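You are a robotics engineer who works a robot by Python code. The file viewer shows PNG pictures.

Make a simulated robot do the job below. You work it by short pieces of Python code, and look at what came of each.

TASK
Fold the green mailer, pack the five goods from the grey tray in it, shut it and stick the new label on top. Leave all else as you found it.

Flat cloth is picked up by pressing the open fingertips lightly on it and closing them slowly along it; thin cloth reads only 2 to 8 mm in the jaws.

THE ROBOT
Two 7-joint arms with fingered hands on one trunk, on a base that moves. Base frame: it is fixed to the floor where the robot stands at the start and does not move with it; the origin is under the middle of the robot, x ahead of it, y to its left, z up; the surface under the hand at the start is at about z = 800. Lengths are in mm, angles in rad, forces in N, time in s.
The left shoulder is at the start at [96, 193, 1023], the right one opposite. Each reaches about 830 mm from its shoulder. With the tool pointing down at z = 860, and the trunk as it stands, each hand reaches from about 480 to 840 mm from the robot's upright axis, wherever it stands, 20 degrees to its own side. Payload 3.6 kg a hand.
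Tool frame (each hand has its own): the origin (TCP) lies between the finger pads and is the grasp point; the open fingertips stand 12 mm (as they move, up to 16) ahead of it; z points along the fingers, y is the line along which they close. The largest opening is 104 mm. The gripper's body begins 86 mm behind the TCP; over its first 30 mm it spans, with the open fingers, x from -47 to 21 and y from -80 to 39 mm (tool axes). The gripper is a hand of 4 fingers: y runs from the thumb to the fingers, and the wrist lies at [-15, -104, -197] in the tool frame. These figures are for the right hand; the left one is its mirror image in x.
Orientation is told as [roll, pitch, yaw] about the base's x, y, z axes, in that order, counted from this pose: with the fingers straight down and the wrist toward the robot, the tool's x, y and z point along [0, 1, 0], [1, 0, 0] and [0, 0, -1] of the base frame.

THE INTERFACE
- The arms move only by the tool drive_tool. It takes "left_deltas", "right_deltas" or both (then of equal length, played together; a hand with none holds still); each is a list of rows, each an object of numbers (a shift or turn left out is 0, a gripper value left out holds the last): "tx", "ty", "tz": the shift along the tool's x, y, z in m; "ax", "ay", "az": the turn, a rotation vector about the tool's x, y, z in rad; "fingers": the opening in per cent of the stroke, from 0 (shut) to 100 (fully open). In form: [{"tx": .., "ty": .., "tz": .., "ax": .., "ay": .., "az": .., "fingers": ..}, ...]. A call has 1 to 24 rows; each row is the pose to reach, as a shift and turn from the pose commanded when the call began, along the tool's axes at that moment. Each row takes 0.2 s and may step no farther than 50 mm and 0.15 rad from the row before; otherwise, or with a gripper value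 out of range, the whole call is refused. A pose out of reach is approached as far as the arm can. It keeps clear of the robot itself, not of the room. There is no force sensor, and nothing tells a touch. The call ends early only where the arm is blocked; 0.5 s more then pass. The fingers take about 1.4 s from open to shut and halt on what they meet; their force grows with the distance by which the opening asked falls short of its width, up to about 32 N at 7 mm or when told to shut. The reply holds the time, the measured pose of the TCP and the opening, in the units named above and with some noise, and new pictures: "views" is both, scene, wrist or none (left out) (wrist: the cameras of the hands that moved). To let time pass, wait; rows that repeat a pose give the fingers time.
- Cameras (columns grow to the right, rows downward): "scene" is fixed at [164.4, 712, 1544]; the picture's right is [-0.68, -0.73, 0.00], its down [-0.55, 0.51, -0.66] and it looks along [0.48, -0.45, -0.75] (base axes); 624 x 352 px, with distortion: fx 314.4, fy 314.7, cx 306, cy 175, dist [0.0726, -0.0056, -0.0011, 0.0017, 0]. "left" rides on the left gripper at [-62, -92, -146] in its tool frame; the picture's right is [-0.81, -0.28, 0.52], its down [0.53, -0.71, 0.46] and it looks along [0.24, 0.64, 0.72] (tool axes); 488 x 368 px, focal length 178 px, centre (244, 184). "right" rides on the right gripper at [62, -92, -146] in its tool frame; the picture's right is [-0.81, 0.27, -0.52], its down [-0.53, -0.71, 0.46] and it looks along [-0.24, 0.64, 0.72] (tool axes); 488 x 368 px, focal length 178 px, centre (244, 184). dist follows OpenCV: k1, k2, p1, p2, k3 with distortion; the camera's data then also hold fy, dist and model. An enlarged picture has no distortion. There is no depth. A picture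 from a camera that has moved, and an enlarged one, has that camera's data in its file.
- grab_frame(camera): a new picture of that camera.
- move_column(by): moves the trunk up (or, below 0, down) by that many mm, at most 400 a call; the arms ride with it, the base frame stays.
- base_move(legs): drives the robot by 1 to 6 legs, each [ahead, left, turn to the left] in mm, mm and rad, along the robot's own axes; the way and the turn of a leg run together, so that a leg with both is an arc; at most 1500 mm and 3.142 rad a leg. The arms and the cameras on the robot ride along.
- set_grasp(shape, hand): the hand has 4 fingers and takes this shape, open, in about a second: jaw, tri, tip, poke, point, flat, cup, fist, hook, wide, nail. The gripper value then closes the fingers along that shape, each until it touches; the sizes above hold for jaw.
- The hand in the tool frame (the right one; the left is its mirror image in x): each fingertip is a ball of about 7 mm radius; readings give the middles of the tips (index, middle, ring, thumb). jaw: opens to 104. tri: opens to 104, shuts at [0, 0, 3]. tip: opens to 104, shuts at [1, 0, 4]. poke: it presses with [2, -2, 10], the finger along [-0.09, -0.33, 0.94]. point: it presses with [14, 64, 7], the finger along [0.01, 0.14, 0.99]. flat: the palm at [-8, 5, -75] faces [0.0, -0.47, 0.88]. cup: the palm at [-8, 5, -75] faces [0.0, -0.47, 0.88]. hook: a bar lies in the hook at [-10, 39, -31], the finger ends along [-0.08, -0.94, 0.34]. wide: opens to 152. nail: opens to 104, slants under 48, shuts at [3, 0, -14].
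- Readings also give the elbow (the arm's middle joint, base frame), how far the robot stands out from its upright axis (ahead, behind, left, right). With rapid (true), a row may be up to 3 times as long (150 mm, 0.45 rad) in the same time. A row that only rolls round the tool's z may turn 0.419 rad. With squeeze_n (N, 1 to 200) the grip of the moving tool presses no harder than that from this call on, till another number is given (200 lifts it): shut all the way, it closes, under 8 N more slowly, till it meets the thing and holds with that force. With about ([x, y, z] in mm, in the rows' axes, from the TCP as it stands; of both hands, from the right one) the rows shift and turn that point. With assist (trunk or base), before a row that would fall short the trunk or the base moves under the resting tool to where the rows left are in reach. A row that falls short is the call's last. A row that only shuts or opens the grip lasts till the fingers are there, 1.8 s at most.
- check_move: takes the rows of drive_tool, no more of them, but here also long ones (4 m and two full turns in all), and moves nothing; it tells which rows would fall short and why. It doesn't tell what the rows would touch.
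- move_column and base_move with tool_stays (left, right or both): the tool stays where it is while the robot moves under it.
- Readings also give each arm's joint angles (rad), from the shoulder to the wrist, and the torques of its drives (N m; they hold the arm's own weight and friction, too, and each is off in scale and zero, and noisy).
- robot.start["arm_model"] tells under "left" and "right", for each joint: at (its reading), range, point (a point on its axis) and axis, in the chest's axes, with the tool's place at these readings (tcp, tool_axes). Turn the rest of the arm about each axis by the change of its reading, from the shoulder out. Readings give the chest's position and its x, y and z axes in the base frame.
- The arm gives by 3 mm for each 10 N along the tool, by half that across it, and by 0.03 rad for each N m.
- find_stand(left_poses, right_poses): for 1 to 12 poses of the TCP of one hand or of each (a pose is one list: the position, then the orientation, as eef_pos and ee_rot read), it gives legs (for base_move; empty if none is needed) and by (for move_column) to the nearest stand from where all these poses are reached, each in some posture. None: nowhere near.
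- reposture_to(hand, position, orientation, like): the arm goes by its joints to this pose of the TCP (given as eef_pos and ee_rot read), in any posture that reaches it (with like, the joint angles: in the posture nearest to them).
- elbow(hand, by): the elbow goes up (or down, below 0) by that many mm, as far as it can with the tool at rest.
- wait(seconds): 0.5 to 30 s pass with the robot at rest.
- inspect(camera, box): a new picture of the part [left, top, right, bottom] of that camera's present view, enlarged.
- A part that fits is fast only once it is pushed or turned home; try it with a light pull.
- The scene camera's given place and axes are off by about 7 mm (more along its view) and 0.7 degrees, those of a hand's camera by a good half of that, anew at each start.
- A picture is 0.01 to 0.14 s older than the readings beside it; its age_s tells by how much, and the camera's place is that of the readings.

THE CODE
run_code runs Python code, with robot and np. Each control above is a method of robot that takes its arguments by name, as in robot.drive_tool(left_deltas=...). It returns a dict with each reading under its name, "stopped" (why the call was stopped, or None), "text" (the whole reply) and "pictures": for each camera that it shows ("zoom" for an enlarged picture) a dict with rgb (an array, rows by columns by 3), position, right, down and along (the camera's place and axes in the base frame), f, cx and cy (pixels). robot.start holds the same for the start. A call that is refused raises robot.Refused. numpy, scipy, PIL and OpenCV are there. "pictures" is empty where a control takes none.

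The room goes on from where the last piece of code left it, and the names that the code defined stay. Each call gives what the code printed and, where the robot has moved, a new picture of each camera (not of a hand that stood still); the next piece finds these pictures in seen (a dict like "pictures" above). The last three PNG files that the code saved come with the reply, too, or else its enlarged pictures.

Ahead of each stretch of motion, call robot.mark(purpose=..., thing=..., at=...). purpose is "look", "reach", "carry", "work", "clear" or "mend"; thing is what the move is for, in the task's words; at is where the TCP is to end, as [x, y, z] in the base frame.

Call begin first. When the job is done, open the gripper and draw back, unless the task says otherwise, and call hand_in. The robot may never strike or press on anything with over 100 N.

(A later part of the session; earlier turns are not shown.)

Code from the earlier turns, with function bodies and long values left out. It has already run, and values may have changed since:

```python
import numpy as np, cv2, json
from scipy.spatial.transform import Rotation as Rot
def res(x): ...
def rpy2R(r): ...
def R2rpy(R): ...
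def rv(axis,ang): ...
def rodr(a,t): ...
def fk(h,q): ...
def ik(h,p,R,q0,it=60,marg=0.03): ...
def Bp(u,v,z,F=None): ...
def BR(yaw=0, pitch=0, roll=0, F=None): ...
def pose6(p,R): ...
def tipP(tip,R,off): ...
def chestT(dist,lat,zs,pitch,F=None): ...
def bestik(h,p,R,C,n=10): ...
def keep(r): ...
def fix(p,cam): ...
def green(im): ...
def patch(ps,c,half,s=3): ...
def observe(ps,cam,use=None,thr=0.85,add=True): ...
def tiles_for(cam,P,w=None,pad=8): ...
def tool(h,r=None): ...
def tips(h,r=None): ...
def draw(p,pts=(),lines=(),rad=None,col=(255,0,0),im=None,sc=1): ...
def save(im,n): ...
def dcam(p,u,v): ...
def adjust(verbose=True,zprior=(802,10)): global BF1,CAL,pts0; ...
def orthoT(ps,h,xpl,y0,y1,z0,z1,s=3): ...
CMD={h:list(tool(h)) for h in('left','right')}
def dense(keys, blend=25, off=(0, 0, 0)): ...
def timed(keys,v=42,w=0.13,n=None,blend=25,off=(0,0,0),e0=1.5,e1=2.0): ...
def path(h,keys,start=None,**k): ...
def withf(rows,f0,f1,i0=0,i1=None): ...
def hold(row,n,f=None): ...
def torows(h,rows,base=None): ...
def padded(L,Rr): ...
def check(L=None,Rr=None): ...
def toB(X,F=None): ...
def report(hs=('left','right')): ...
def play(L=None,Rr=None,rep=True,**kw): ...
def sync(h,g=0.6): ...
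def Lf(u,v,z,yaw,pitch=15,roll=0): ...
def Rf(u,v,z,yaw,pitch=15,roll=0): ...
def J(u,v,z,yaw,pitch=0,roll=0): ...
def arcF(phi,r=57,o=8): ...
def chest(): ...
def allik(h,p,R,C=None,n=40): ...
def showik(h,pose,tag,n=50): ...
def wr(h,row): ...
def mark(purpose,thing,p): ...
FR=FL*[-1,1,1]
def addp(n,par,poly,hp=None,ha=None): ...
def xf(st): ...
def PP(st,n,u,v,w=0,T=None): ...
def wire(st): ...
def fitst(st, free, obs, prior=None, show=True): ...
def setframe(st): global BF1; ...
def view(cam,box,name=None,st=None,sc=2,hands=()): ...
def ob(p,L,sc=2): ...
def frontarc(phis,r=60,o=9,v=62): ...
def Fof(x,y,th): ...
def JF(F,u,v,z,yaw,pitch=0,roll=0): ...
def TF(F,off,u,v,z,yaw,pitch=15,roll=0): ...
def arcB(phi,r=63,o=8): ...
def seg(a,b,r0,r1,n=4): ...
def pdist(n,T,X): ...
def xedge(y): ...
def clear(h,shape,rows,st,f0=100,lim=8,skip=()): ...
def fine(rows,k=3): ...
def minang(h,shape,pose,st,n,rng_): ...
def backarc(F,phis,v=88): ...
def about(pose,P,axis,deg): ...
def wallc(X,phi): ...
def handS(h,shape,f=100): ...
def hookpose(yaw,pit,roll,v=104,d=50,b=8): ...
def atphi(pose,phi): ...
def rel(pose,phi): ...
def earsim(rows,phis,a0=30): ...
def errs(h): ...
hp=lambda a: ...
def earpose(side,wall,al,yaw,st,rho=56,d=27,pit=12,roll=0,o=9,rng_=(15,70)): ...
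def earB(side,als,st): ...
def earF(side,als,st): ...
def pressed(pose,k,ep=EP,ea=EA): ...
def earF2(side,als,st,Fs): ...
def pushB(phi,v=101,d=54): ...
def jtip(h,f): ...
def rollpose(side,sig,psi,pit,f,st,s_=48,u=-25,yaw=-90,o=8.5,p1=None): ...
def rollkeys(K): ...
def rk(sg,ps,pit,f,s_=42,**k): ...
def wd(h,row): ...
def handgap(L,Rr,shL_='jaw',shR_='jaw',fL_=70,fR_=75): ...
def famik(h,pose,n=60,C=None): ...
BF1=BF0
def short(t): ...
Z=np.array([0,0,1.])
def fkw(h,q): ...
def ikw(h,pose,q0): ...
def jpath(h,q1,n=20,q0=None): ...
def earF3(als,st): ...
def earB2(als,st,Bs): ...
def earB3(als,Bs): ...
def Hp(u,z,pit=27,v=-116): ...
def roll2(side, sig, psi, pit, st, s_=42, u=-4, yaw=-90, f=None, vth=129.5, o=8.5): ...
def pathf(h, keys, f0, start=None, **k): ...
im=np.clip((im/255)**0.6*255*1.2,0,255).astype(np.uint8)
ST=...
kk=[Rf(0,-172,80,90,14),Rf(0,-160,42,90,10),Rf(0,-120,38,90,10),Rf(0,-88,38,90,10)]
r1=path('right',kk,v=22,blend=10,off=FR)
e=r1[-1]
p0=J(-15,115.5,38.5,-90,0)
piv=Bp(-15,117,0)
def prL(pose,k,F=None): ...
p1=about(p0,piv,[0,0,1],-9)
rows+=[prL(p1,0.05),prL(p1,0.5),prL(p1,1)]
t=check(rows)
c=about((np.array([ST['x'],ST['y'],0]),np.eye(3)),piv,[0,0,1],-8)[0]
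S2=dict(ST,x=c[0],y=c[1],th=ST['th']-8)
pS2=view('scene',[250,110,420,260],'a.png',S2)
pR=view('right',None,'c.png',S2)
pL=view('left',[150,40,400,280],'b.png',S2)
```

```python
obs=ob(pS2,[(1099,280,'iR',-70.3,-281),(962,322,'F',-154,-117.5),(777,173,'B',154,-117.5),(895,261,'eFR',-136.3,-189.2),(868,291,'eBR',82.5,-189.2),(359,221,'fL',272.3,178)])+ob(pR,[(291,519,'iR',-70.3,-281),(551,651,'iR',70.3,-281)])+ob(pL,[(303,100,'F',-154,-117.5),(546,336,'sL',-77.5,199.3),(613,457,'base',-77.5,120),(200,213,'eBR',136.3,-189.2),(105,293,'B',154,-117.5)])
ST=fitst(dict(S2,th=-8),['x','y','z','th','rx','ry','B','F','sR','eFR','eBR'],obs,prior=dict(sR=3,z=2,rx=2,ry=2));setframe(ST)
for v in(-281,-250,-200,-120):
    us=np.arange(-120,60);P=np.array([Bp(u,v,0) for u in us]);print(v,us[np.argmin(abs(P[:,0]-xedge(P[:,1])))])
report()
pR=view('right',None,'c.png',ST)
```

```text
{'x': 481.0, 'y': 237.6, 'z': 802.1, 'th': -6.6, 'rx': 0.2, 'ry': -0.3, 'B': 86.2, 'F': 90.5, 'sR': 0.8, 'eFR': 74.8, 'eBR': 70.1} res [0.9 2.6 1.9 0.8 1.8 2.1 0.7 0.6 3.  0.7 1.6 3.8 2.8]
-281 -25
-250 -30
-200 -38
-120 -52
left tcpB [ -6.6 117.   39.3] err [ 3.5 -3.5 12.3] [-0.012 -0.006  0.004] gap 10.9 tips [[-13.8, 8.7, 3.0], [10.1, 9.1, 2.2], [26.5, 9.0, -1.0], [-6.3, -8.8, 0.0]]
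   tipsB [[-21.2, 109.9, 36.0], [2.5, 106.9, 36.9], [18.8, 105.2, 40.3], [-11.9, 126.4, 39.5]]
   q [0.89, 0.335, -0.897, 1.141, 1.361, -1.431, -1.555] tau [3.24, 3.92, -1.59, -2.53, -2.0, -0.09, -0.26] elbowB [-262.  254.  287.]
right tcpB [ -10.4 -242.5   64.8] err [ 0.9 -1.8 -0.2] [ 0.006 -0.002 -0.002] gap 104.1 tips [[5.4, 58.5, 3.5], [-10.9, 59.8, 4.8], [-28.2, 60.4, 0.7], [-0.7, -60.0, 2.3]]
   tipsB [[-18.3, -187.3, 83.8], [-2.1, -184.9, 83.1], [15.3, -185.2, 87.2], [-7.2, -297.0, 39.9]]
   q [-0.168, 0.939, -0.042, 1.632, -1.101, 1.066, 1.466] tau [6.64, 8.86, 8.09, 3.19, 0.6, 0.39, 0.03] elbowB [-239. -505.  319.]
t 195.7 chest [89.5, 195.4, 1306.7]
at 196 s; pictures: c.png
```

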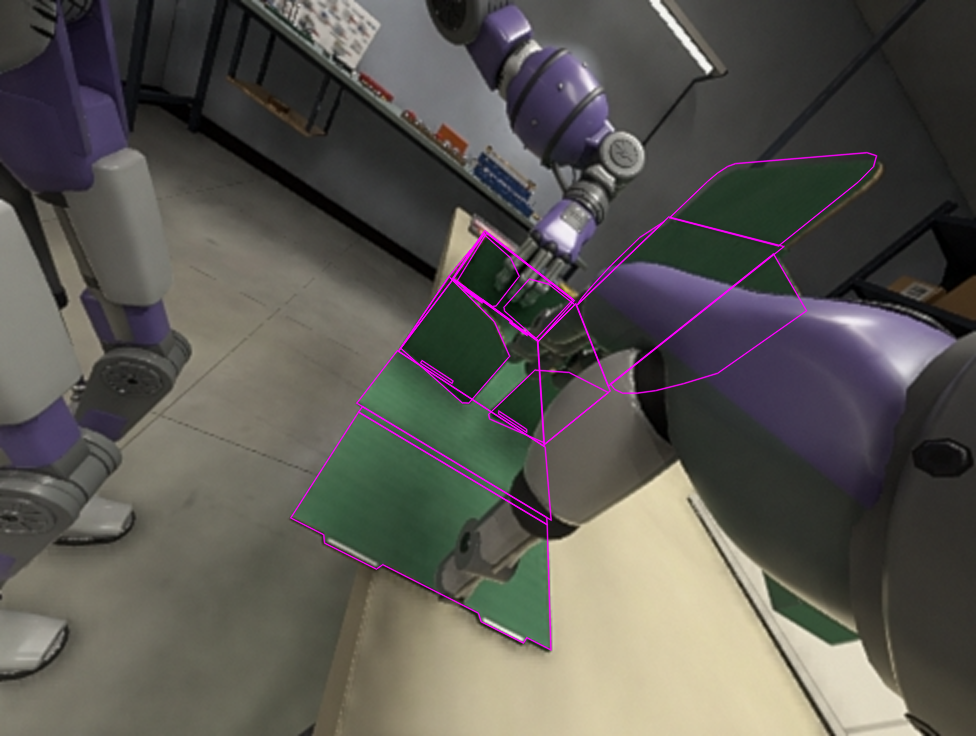

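```python
ST.update(rx=0,ry=0,sR=0)
def mind(h,row,st,pan,parts=('index','middle','ring')):
    T=xf(st);S=handS(h,'jaw',row[2]);return min((pdist(pan,T,row[0]+S[k][0]@row[1].T)-S[k][1]).min() for k in parts)
def roll3(side,sig,psi,pit,s_,u,yaw,f,gap=0.5,**k):
    h='left' if side=='L' else 'right';o=45.
    for _ in range(25):
        row,q=roll2(side,sig,psi,pit,ST,s_=s_,u=u,yaw=yaw,f=f,o=o,**k);o-=0.7*(mind(h,row,q,'i'+side)-gap)
    return row,q
K=[(0,0,45,52,-56,-82,100),(6,1,45,52,-56,-82,100),(14,3,44,52,-55,-82,95),(26,6,41,52,-50,-83,85),(38,10,37,51,-42,-84,72),(50,13,32,50,-33,-86,62),(62,16,28,48,-24,-88,58),(75,19,26,46,-16,-90,56),(89,24,27,43,-12,-90,54),(90,42,29,42,-10,-90,51),(90,58,30,42,-10,-90,48),(90,75,30,42,-10,-90,45),(90,90,25,42,-10,-90,45)]
RP=[roll3('R',*k) for k in K]
for k,(row,q) in zip(K,RP):
    print(k[:2],'tip',toB(row[0]+row[1]@jtip('right',row[2])).round(),wd('right',row),'th',toB(row[0]+row[1]@[0,-8-.51*row[2],2.5]).round(),clear('right','jaw',[row],dict(q,eBR=90,eFR=90),lim=10))
```

```text
(0, 0) tip [ -56. -257.  -22.] 598 th [ -79. -340. -105.] index-iR:2.1@0 middle-iR:0.9@0 ring-iR:0.5@0 ring-table:5.2@0
(6, 1) tip [ -56. -259.   -3.] 582 th [ -79. -342.  -86.] index-iR:2.4@0 middle-iR:0.9@0 ring-iR:0.5@0 ring-table:5.5@0
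(14, 3) tip [ -55. -258.   21.] 556 th [ -77. -338.  -56.] index-iR:1.1@0 middle-iR:0.5@0 ring-iR:0.7@0
(26, 6) tip [ -50. -249.   54.] 514 th [ -71. -326.  -12.] index-iR:0.5@0 middle-iR:1.7@0 ring-iR:2.5@0
(38, 10) tip [ -42. -231.   84.] 469 th [ -61. -302.   32.] index-iR:0.5@0 middle-iR:1.9@0 ring-iR:3.2@0
(50, 13) tip [ -33. -207.  107.] 430 th [ -49. -274.   67.] index-iR:0.5@0 middle-iR:1.6@0 ring-iR:2.8@0
(62, 16) tip [ -24. -179.  123.] 406 th [ -37. -246.   89.] index-iR:0.5@0 middle-iR:1.1@0 ring-iR:2.6@0
(75, 19) tip [ -16. -147.  131.] 394 th [ -27. -213.  101.] index-iR:0.5@0 middle-iR:0.5@0 ring-iR:2.3@0
(89, 24) tip [ -12. -112.  130.] 393 th [ -23. -176.  100.] index-iR:0.5@0 middle-iR:0.5@0 ring-iR:3.2@0
(90, 42) tip [-10. -97. 124.] 401 th [ -21. -157.   93.] index-iR:0.5@0 middle-iR:0.5@0 ring-iR:3.8@0
(90, 58) tip [-10. -86. 117.] 407 th [ -21. -143.   86.] index-iR:0.5@0 middle-iR:0.5@0 ring-iR:4@0
(90, 75) tip [-10. -78. 106.] 413 th [ -21. -132.   77.] index-iR:0.5@0 middle-iR:0.5@0 ring-iR:3.9@0 thumb-eFR:6.2@0 thumb-sR:2.4@0 thumb-pR:3.8@0 thumb-iR:9.9@0
(90, 90) tip [-10. -74.  95.] 406 th [ -21. -130.   71.] index-iR:0.5@0 middle-iR:0.5@0 ring-iR:3.7@0 thumb-eFR:2.9@0 thumb-sR:0.3@0 thumb-pR:6.1@0
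at 196 s; pictures: none, as the robot has not moved
```

```python
K[0]=(0,0,38,54,-56,-80,90);K[1]=(6,1,38,54,-56,-80,90);K[2]=(14,3,38,53,-55,-81,88);K[3]=(26,6,37,52,-50,-83,80)
RP=[roll3('R',*k) for k in K]
for k,(row,q) in list(zip(K,RP))[:5]:
    print(k[:2],'tip',toB(row[0]+row[1]@jtip('right',row[2])).round(),wd('right',row),'th',toB(row[0]+row[1]@[0,-8-.51*row[2],2.5]).round(),clear('right','jaw',[row],dict(q,eBR=90,eFR=90),lim=10))
def RJ(u,v,z,yaw,pit,f): return TF(BF1,jtip('right',f),u,v,z,yaw,pit)+(f,)
def LJ(u,v,z,yaw,pit,f): return TF(BF1,jtip('left',f),u,v,z,yaw,pit)+(f,)
k1=[RJ(0,-172,58,90,16,70),RJ(1,-150,46,90,15,58),RJ(1,-111,45,90,15,58)]
e1=pathf('right',k1,100,v=16,blend=6)
for a in (98,102,106): print(a,clear('right','jaw',[e1[-1]],dict(ST,eBR=a,eFR=a),lim=3))
st0=RP[0][0];t0=toB(st0[0]+st0[1]@jtip('right',90))
k2=[RJ(0,-160,50,90,16,58),RJ(-35,-245,60,85,22,62),RJ(-58,-305,35,80,30,80),RJ(-58,-305,t0[2]-4,80,35,90),RJ(-57,t0[1],t0[2]-5,80,38,90)]
e2=pathf('right',k2,58,start=e1[-1],v=28,blend=8)
print(len(e1),len(e2));print(clear('right','jaw',fine(e1),ST,lim=6,skip=('eFR','eBR')));print(clear('right','jaw',fine(e2),ST,lim=9,skip=('eFR','eBR')))
print(check(None,e1+e2+[r[0] for r in RP]))
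```

```text
(0, 0) tip [ -56. -259.  -31.] 570 th [ -82. -342.  -96.] index-iR:2.3@0 middle-iR:0.5@0 ring-iR:0.6@0 ring-table:5.7@0
(6, 1) tip [ -56. -262.   -9.] 553 th [ -82. -345.  -74.] index-iR:1.5@0 middle-iR:0.5@0 ring-iR:0.9@0 ring-table:6.1@0
(14, 3) tip [ -55. -260.   18.] 531 th [ -79. -341.  -46.] index-iR:1@0 middle-iR:0.5@0 ring-iR:0.7@0
(26, 6) tip [ -50. -250.   52.] 500 th [ -71. -327.   -5.] index-iR:0.5@0 middle-iR:1.5@0 ring-iR:2.4@0
(38, 10) tip [ -42. -231.   84.] 469 th [ -61. -302.   32.] index-iR:0.5@0 middle-iR:1.9@0 ring-iR:3.2@0
98 index-eFR:-7.1@0 middle-eFR:-1.8@0 middle-eBR:-0.8@0 ring-eBR:-6@0
102 index-eFR:-2.9@0 middle-eFR:1.9@0 middle-eBR:2.7@0 ring-eBR:-1.6@0
106 index-eFR:1.3@0 ring-eBR:2.6@0
8 14

index-iR:6.7@39 middle-iR:4.8@39 ring-iR:4.9@39 ring-table:6.7@39
every row is in reach
at 196 s; pictures: scene
```

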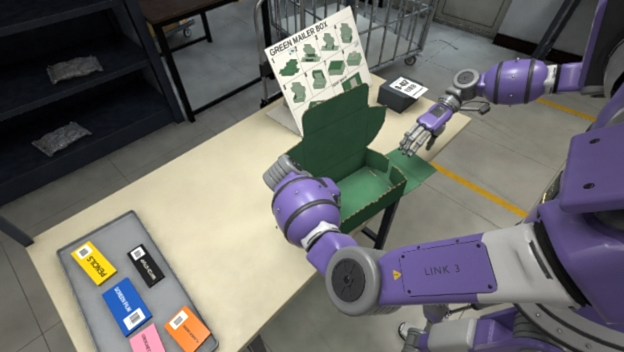

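```python
K[0]=(0,0,38,54,-59,-80,90);K[1]=(6,1,38,54,-59,-80,90);K[2]=(14,3,38,53,-58,-81,88);K[3]=(26,6,37,52,-52,-83,80)
RP=[roll3('R',*k) for k in K]
k2=[RJ(0,-160,50,90,16,58),RJ(-38,-245,60,85,22,62),RJ(-61,-307,35,80,30,80),RJ(-61,-305,t0[2]-4,80,35,90),RJ(-60,t0[1],t0[2]-5,80,38,90)]
e2=pathf('right',k2,58,start=e1[-1],v=28,blend=8)
t=check(None,e1+e2);assert 'short' not in t,t
mark('work','right ears',e1[-1][0]);play(None,e1,rep=False)
mark('reach','right side wall',e2[-1][0]);play(None,e2)
ST.update(eBR=88,eFR=88)
pS2=view('scene',[310,110,450,240],'a.png',ST,hands=['right'])
pR=view('right',None,'c.png',ST)
```

```text
right tcpB [ -79.5 -302.5  -67.5] err [-0.9 -0.4 -1.4] [-0.001  0.001  0.003] gap 93.4 tips [[6.0, 54.4, 3.6], [-11.2, 54.6, 3.9], [-27.9, 53.8, 0.3], [-0.4, -55.2, 3.9]]
   tipsB [[-77.7, -257.0, -36.9], [-60.7, -259.6, -37.0], [-44.7, -265.3, -34.7], [-86.1, -343.1, -104.5]]
   q [-0.096, 0.597, 0.017, 0.824, -0.88, 1.429, 0.761] tau [2.84, 7.82, 4.13, 1.79, 0.5, 1.01, -0.04] elbowB [-270. -436.  245.]
t 200.9 chest [88.0, 195.6, 1306.5]
at 201 s; pictures: scene, right, a.png, c.png
```

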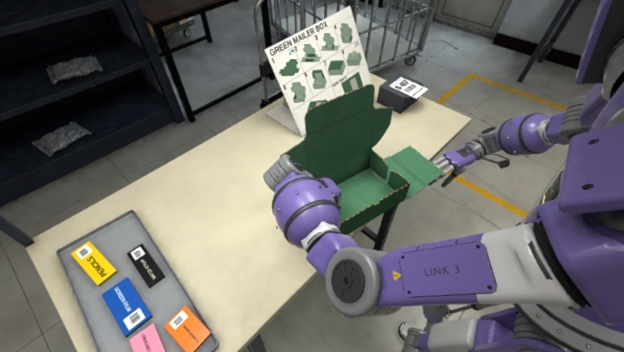

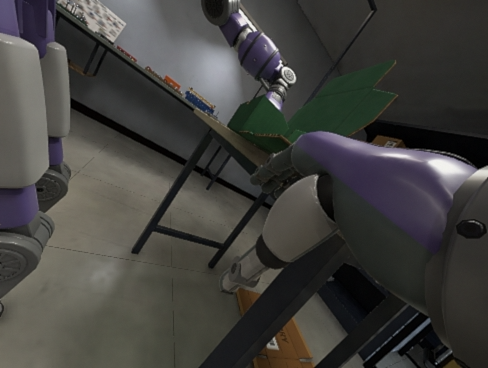

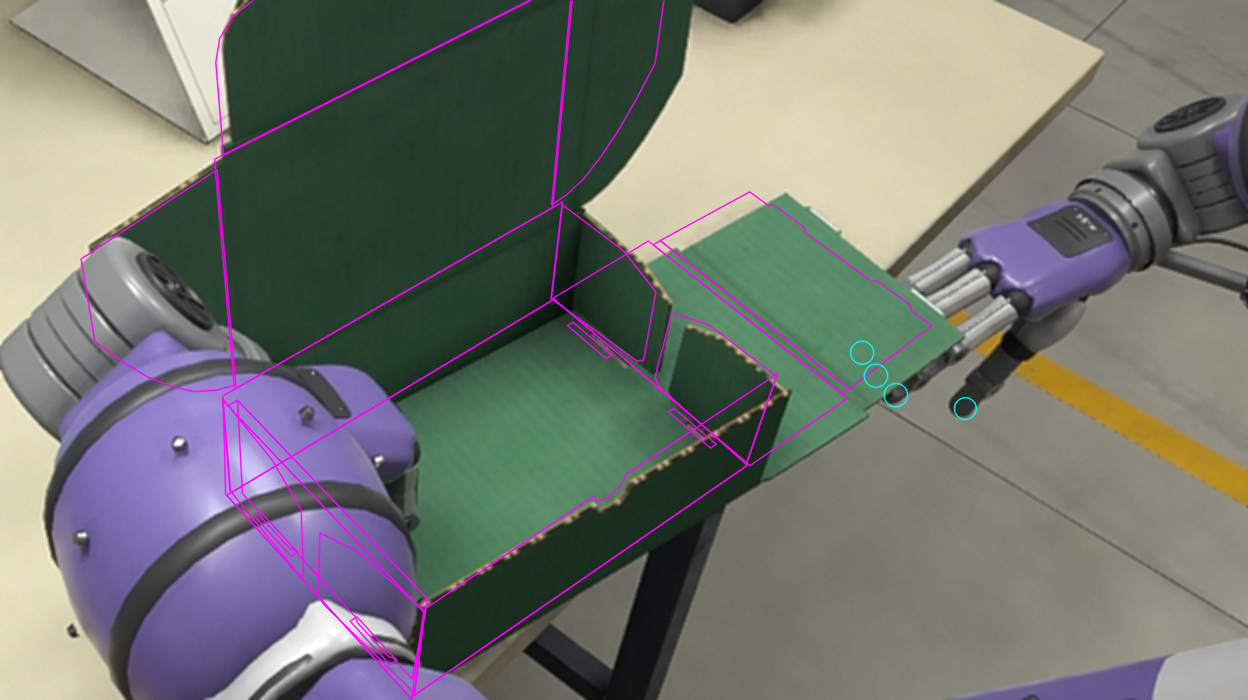

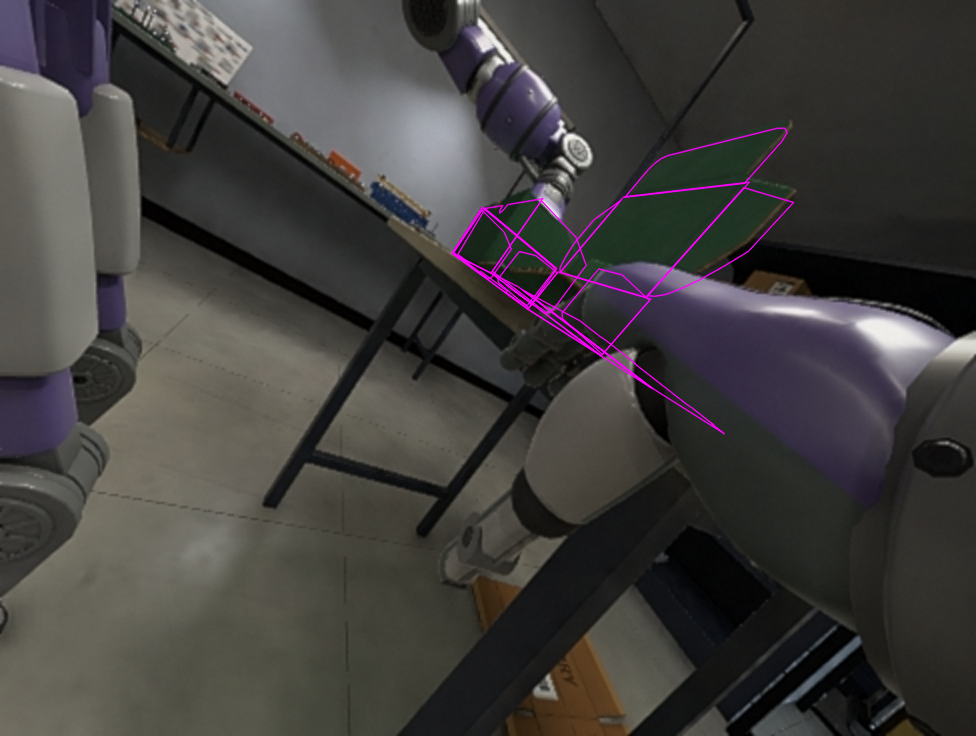

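```python
pL=view('left',[150,40,400,280],'b.png',ST)
obs=ob(pS2,[(786,194,'iR',70.3,-281),(963,334,'iR',-70.3,-281),(868,418,'sR',-77.5,-199.3),(765,481,'base',-77.5,-120),(788,391,'F',-154,-117.5),(583,207,'B',154,-117.5),(688,326,'eFR',-136.3,-189.2),(670,298,'eBR',136.3,-189.2),(655,371,'eBR',82.5,-189.2),(90,247,'fL',272.3,178),(683,74,'fR',220.4,-178)])+ob(pR,[(796,190,'fR',272.3,-178)])
S2=fitst(ST,['x','y','z','th','rx','ry','B','F','sR','eFR','eBR'],obs,prior=dict(sR=10,z=10,rx=10,ry=10))
report(['left'])
```

```text
{'x': 476.0, 'y': 234.6, 'z': 799.8, 'th': -9.7, 'rx': -0.3, 'ry': -1.0, 'B': 84.8, 'F': 92.3, 'sR': 3.6, 'eFR': 87.8, 'eBR': 90.6} res [1.  2.  2.7 1.5 0.5 1.1 0.1 2.5 1.5 0.5 2.  0.9]
left tcpB [ -7.2 118.1  39.9] err [ 3.  -2.3 12.9] [-0.011 -0.006 -0.004] gap 11.2 tips [[-11.0, 10.5, 3.8], [10.3, 10.6, 2.1], [27.9, 9.3, -1.1], [-4.3, -8.3, 0.2]]
   tipsB [[-19.3, 109.1, 35.7], [1.8, 106.5, 37.6], [19.4, 105.7, 41.0], [-10.6, 126.9, 39.9]]
   q [0.89, 0.339, -0.897, 1.15, 1.36, -1.435, -1.557] tau [4.66, 2.48, -0.72, -2.54, -1.76, 0.02, -0.19] elbowB [-267.  256.  288.]
t 200.9 chest [88.0, 195.6, 1306.5]
at 201 s; pictures: b.png
```

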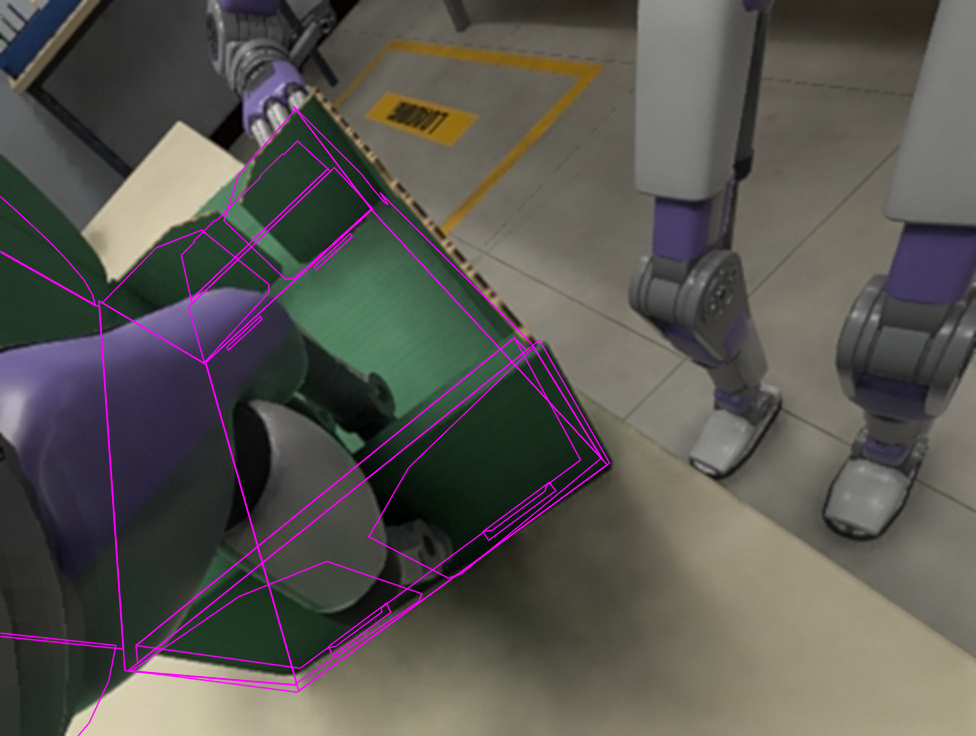

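```python
obs2=obs+ob(pL,[(313,88,'F',-154,-117.5),(545,338,'sL',-77.5,199.3),(611,460,'base',-77.5,120),(220,212,'eBR',136.3,-189.2),(112,281,'B',154,-117.5),(300,676,'base',77.5,120)])
ST=fitst(dict(S2,z=802.3,rx=0,ry=0),['x','y','th','B','F','sR','eFR','eBR'],obs2,prior=dict(sR=10));setframe(ST)
for v in(-281,-250,-200,-120):
    us=np.arange(-120,60);P=np.array([Bp(u,v,0) for u in us]);print(v,us[np.argmin(abs(P[:,0]-xedge(P[:,1])))])
report(['right'])
pS2=view('scene',[310,110,450,240],'a.png',ST,hands=['right'])
```

```text
{'x': 473.6, 'y': 236.5, 'th': -9.4, 'B': 85.5, 'F': 90.8, 'sR': 3.7, 'eFR': 89.3, 'eBR': 90.3} res [1.2 1.4 3.5 0.6 2.5 1.5 0.3 3.2 2.4 0.1 1.4 1.5 1.4 0.6 1.8 3.5 0.6 2.1]
-281 -3
-250 -10
-200 -21
-120 -39
right tcpB [ -57.5 -303.8  -67.5] err [-0.9 -0.4 -1.4] [-0.001  0.001  0.003] gap 93.4 tips [[6.0, 54.4, 3.6], [-11.2, 54.6, 3.9], [-27.9, 53.8, 0.3], [-0.4, -55.2, 3.9]]
   tipsB [[-57.9, -258.3, -36.9], [-40.8, -260.0, -37.0], [-24.6, -264.9, -34.7], [-62.2, -344.7, -104.5]]
   q [-0.096, 0.597, 0.017, 0.824, -0.88, 1.429, 0.761] tau [2.84, 7.82, 4.13, 1.79, 0.5, 1.01, -0.04] elbowB [-241. -447.  245.]
t 200.9 chest [88.0, 195.6, 1306.5]
at 201 s; pictures: a.png
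```

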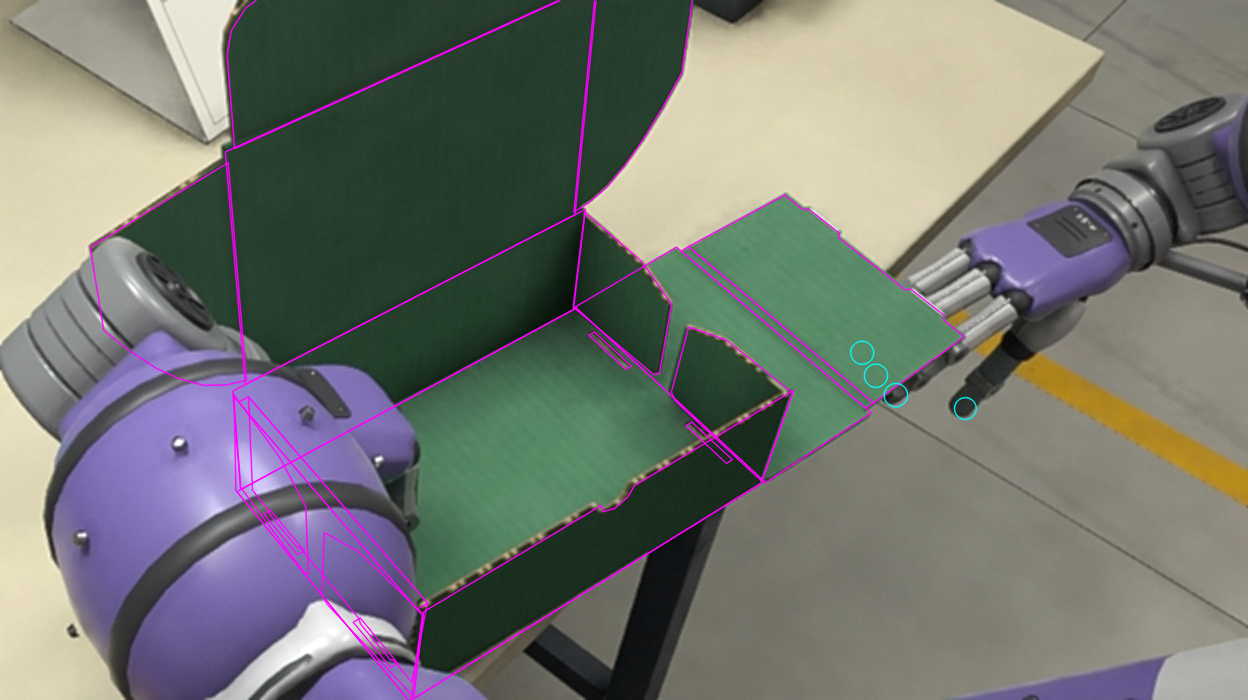

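```python
K=[(4,0,38,54,-41,-82,90),(14,3,38,53,-40,-83,88),(26,6,37,52,-39,-84,80),(38,10,35,51,-37,-85,70),(50,13,32,50,-35,-86,62),(62,16,28,48,-33,-88,58),(75,19,26,46,-31,-90,56),(89,24,27,43,-30,-90,54),(90,42,29,42,-30,-90,51)]
RP=[roll3('R',*k) for k in K]
r1=pathf('right',[r[0] for r in RP],90,v=17,w=0.06,blend=6)
for k,(row,q) in zip(K,RP): print(k[:2],clear('right','jaw',[row],q,lim=10,skip=('iR',)))
print(len(r1),[round(r[2]) for r in r1]);t=check(None,r1);assert 'short' not in t,t
mark('work','right side wall',r1[-1][0]);play(None,r1)
S_=RP[-1][1]
pS2=view('scene',[310,110,450,240],'a.png',S_,hands=['right'])
pL=view('left',[150,40,400,280],'b.png',S_)
pR=view('right',None,'c.png',S_)
```

```text
(4, 0) 
(14, 3) 
(26, 6) 
(38, 10) 
(50, 13) 
(62, 16) 
(75, 19) 
(89, 24) 
(90, 42) 
20 [90, 90, 89, 88, 85, 82, 78, 74, 70, 67, 64, 61, 59, 58, 57, 56, 55, 54, 52, 51]
right tcpB [ -38.9 -130.7  112.1] err [ 1.7 -3.   0.2] [0.003 0.    0.003] gap 50.6 tips [[6.6, 31.1, 4.7], [-11.4, 32.9, 4.0], [-28.0, 34.0, 0.1], [0.2, -33.4, 2.9]]
   tipsB [[-45.5, -101.3, 123.2], [-27.5, -100.0, 124.6], [-10.9, -100.9, 128.6], [-39.0, -158.5, 93.3]]
   q [-0.206, 0.929, -0.183, 1.997, -1.213, 0.695, 1.74] tau [5.33, 6.14, 6.18, 4.23, 0.52, 0.02, -0.01] elbowB [-217. -514.  317.]
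t 205.4 chest [86.1, 194.4, 1308.2]
at 205 s; pictures: scene, right, a.png, b.png, c.png
```

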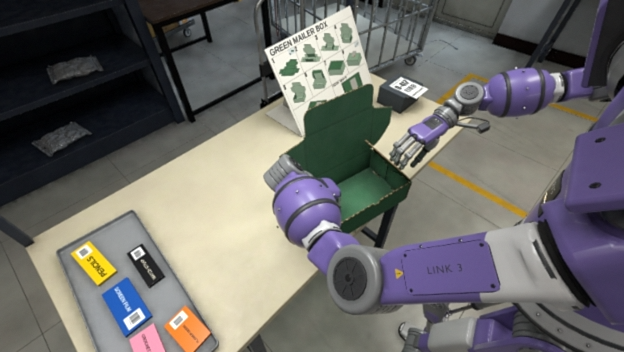

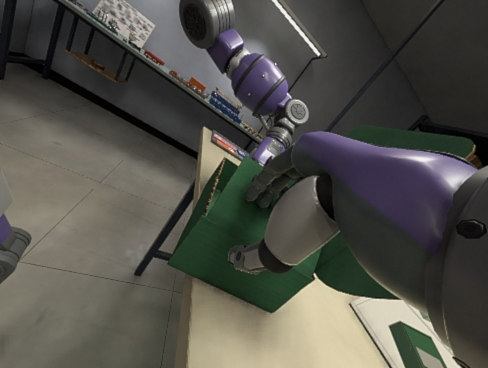

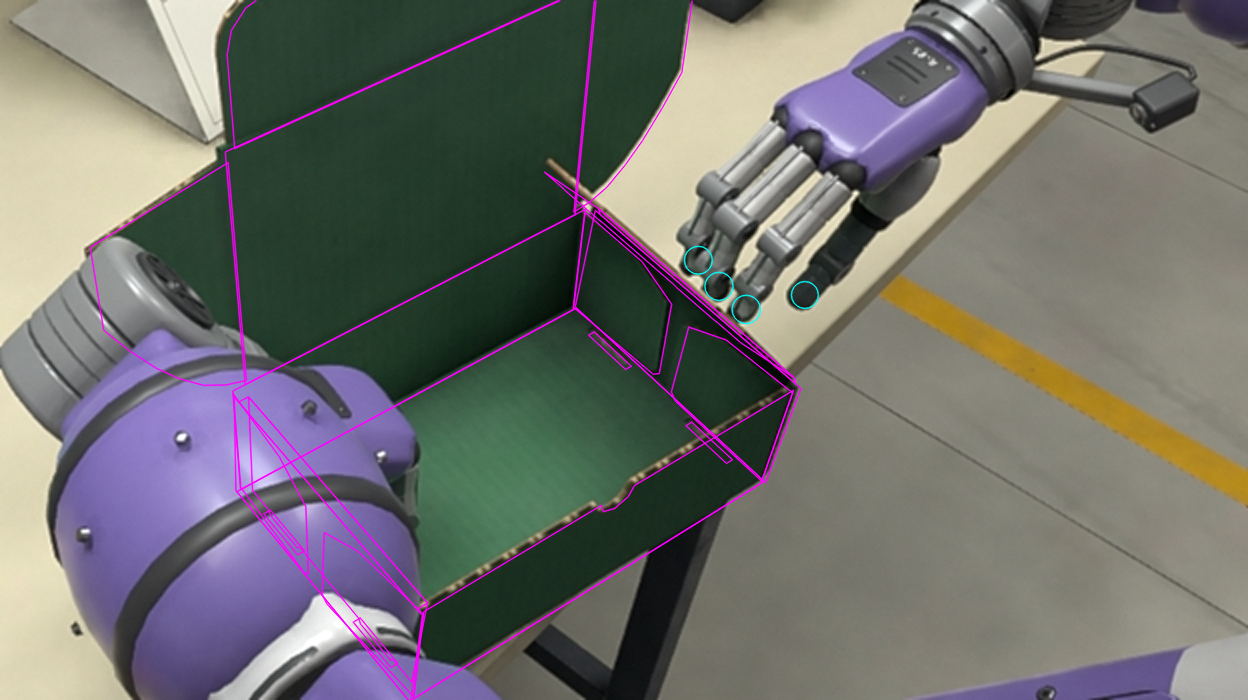

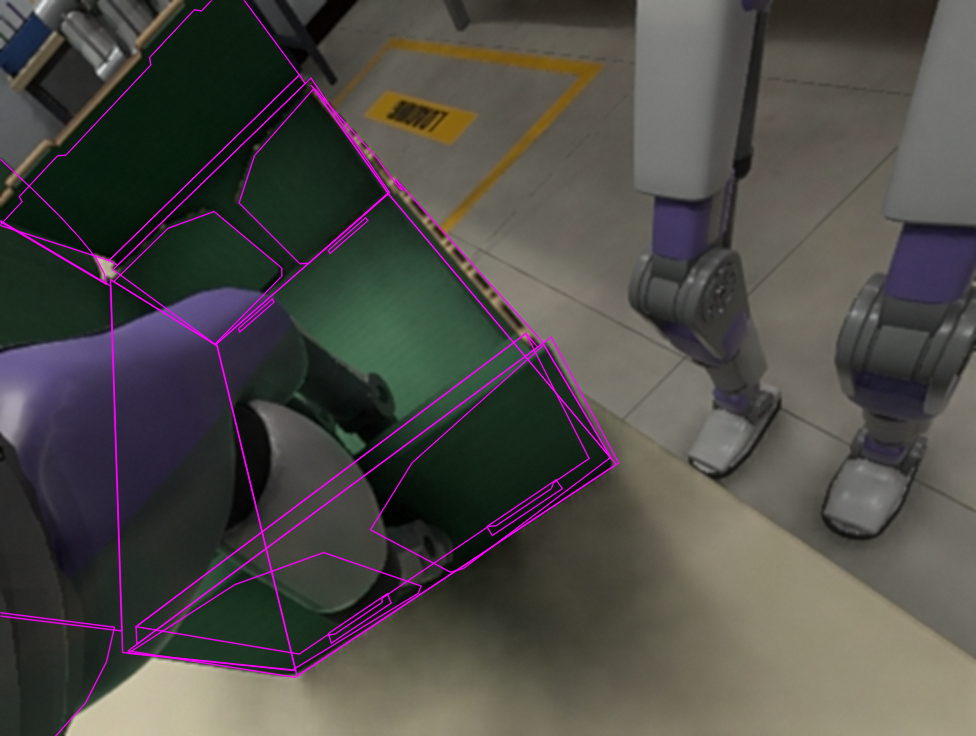

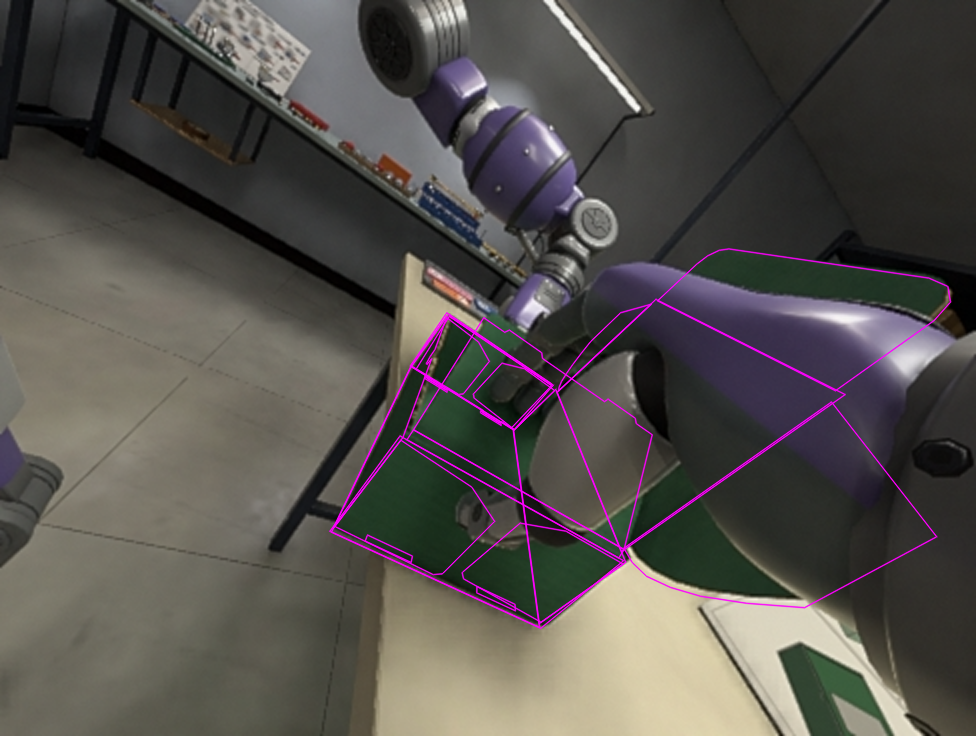

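```python
K=[(90,58,30,42,48),(90,75,30,42,45),(90,90,25,42,45),(90,110,19,43,None),(90,130,12,45,None),(90,150,6,48,None)]
RP=[roll2('R',sg,ps,pit,ST,s_=s_,u=-28,f=f,vth=128.5) for sg,ps,pit,s_,f in K]
r1=pathf('right',[r[0] for r in RP],51,v=9,w=0.06,blend=4)
print(len(r1),[round(r[2]) for r in r1]);t=check(None,r1);assert 'short' not in t,t
mark('work','right inner wall',r1[-1][0]);play(None,r1)
S_=RP[-1][1]
pS2=view('scene',[330,130,430,220],'a.png',S_,hands=['right'])
pL=view('left',[150,40,330,180],'b.png',S_)
pR=view('right',None,'c.png',S_)
```

```text
12 [50, 48, 47, 45, 45, 45, 44, 42, 40, 36, 32, 31]
right tcpB [ -39.2 -105.8   48.7] err [-0.3 -0.4  0.5] [ 0.002 -0.004 -0.001] gap 31.7 tips [[6.1, 22.5, 3.9], [-11.7, 23.2, 3.5], [-27.8, 20.5, 0.6], [-0.1, -22.1, 2.9]]
   tipsB [[-45.3, -83.1, 47.2], [-27.5, -82.4, 47.7], [-11.4, -85.4, 50.4], [-39.1, -127.5, 43.5]]
   q [0.136, 0.876, -0.564, 1.995, -2.002, 0.798, 2.464] tau [6.54, 5.84, 5.25, 3.62, 0.06, -0.01, -0.06] elbowB [-169. -475.  294.]
t 208.3 chest [86.1, 194.6, 1308.2]
at 209 s; pictures: scene, right, a.png, b.png, c.png
```

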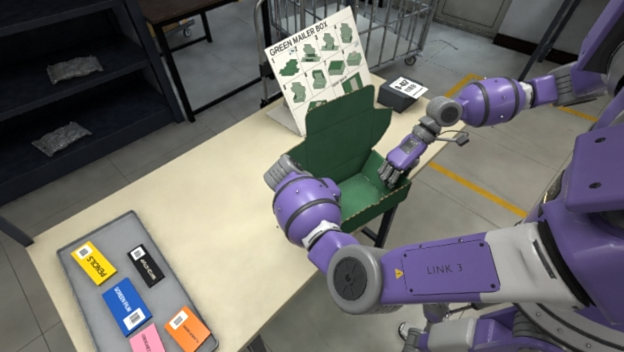

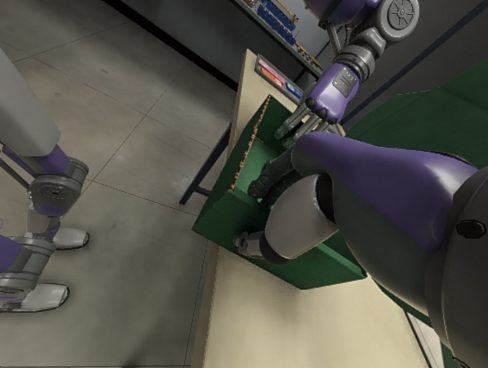

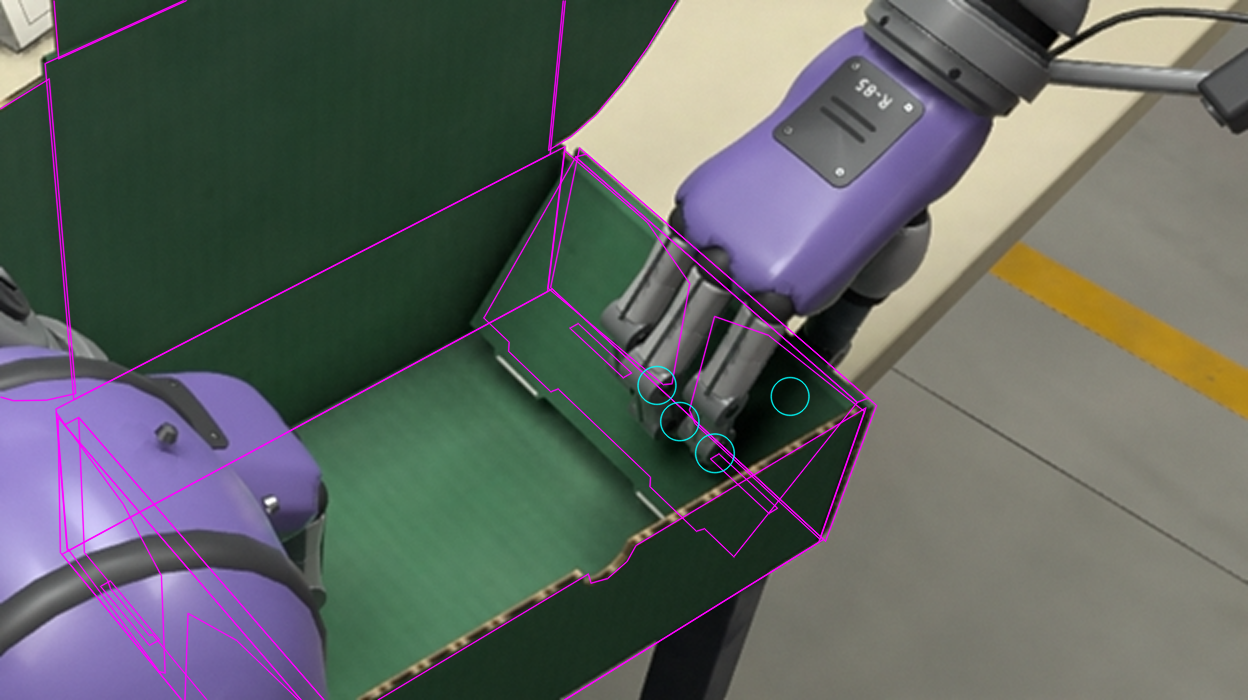

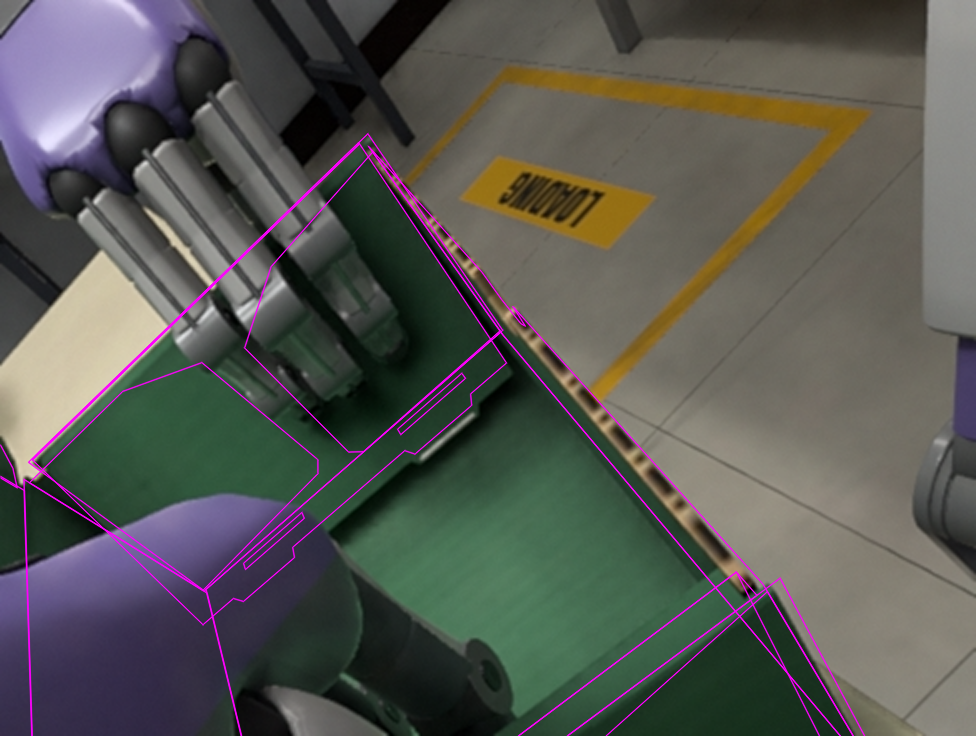

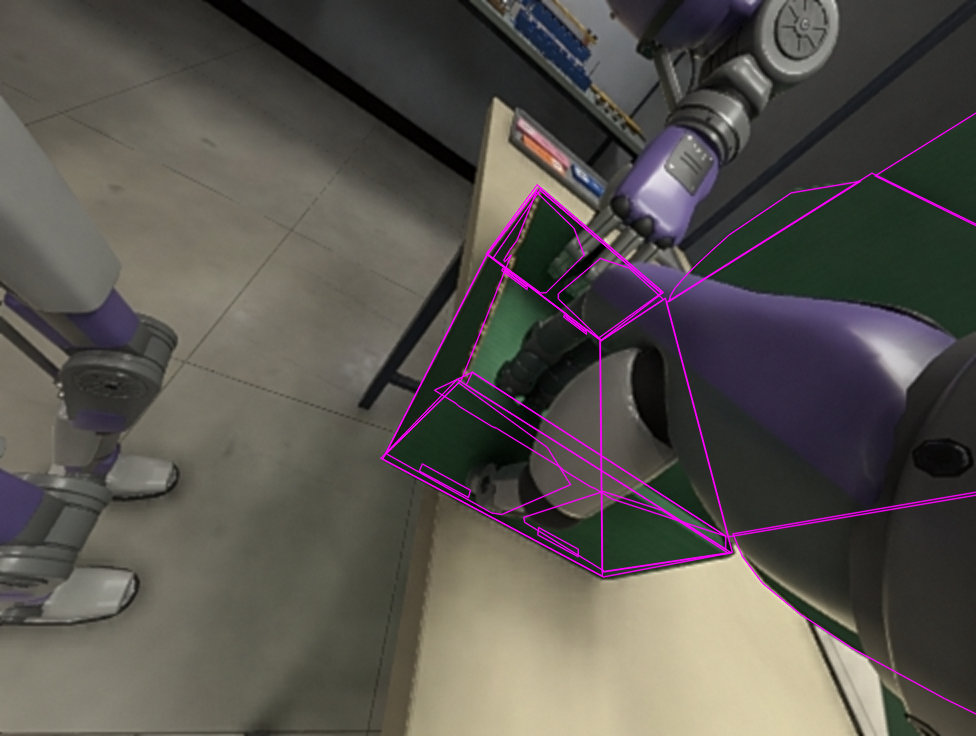

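```python
K=[(90,165,2,50),(90,176,0,52)]
RP=[roll2('R',sg,ps,pit,ST,s_=s_,u=-28,vth=128.5) for sg,ps,pit,s_ in K]
r1=pathf('right',[r[0] for r in RP],31,v=5,w=0.06,blend=3)
peR=J(-39,-115.5,35,90,0)
r1+=[peR+(5,),peR+(0,)]
t=check(None,r1);assert 'short' not in t,t
mark('work','right inner wall',r1[-1][0]);play(None,r1)
S_=dict(ST,sR=90,pR=90,iR=90)
pS2=view('scene',[335,150,405,200],'a.png',None)
pL=view('left',[180,80,280,155],'b.png',None)
pR=view('right',None,'c.png',S_)
```

```text
right tcpB [ -37.8 -113.4   42.1] err [1.6 1.9 7.1] [ 0.013 -0.012 -0.005] gap 20.3 tips [[8.2, 15.0, 3.6], [-10.0, 15.5, 2.0], [-26.7, 14.7, -0.5], [0.7, -14.3, 1.1]]
   tipsB [[-45.8, -98.3, 38.6], [-27.7, -97.9, 40.4], [-11.0, -98.9, 43.1], [-38.5, -127.7, 40.8]]
   q [0.168, 0.855, -0.585, 2.004, -2.11, 0.89, 2.555] tau [-0.92, 6.99, -0.53, -0.88, -0.47, 1.72, -0.11] elbowB [-165. -467.  292.]
t 210.3 chest [85.2, 194.7, 1307.6]
at 210 s; pictures: scene, right, a.png, b.png, c.png
```

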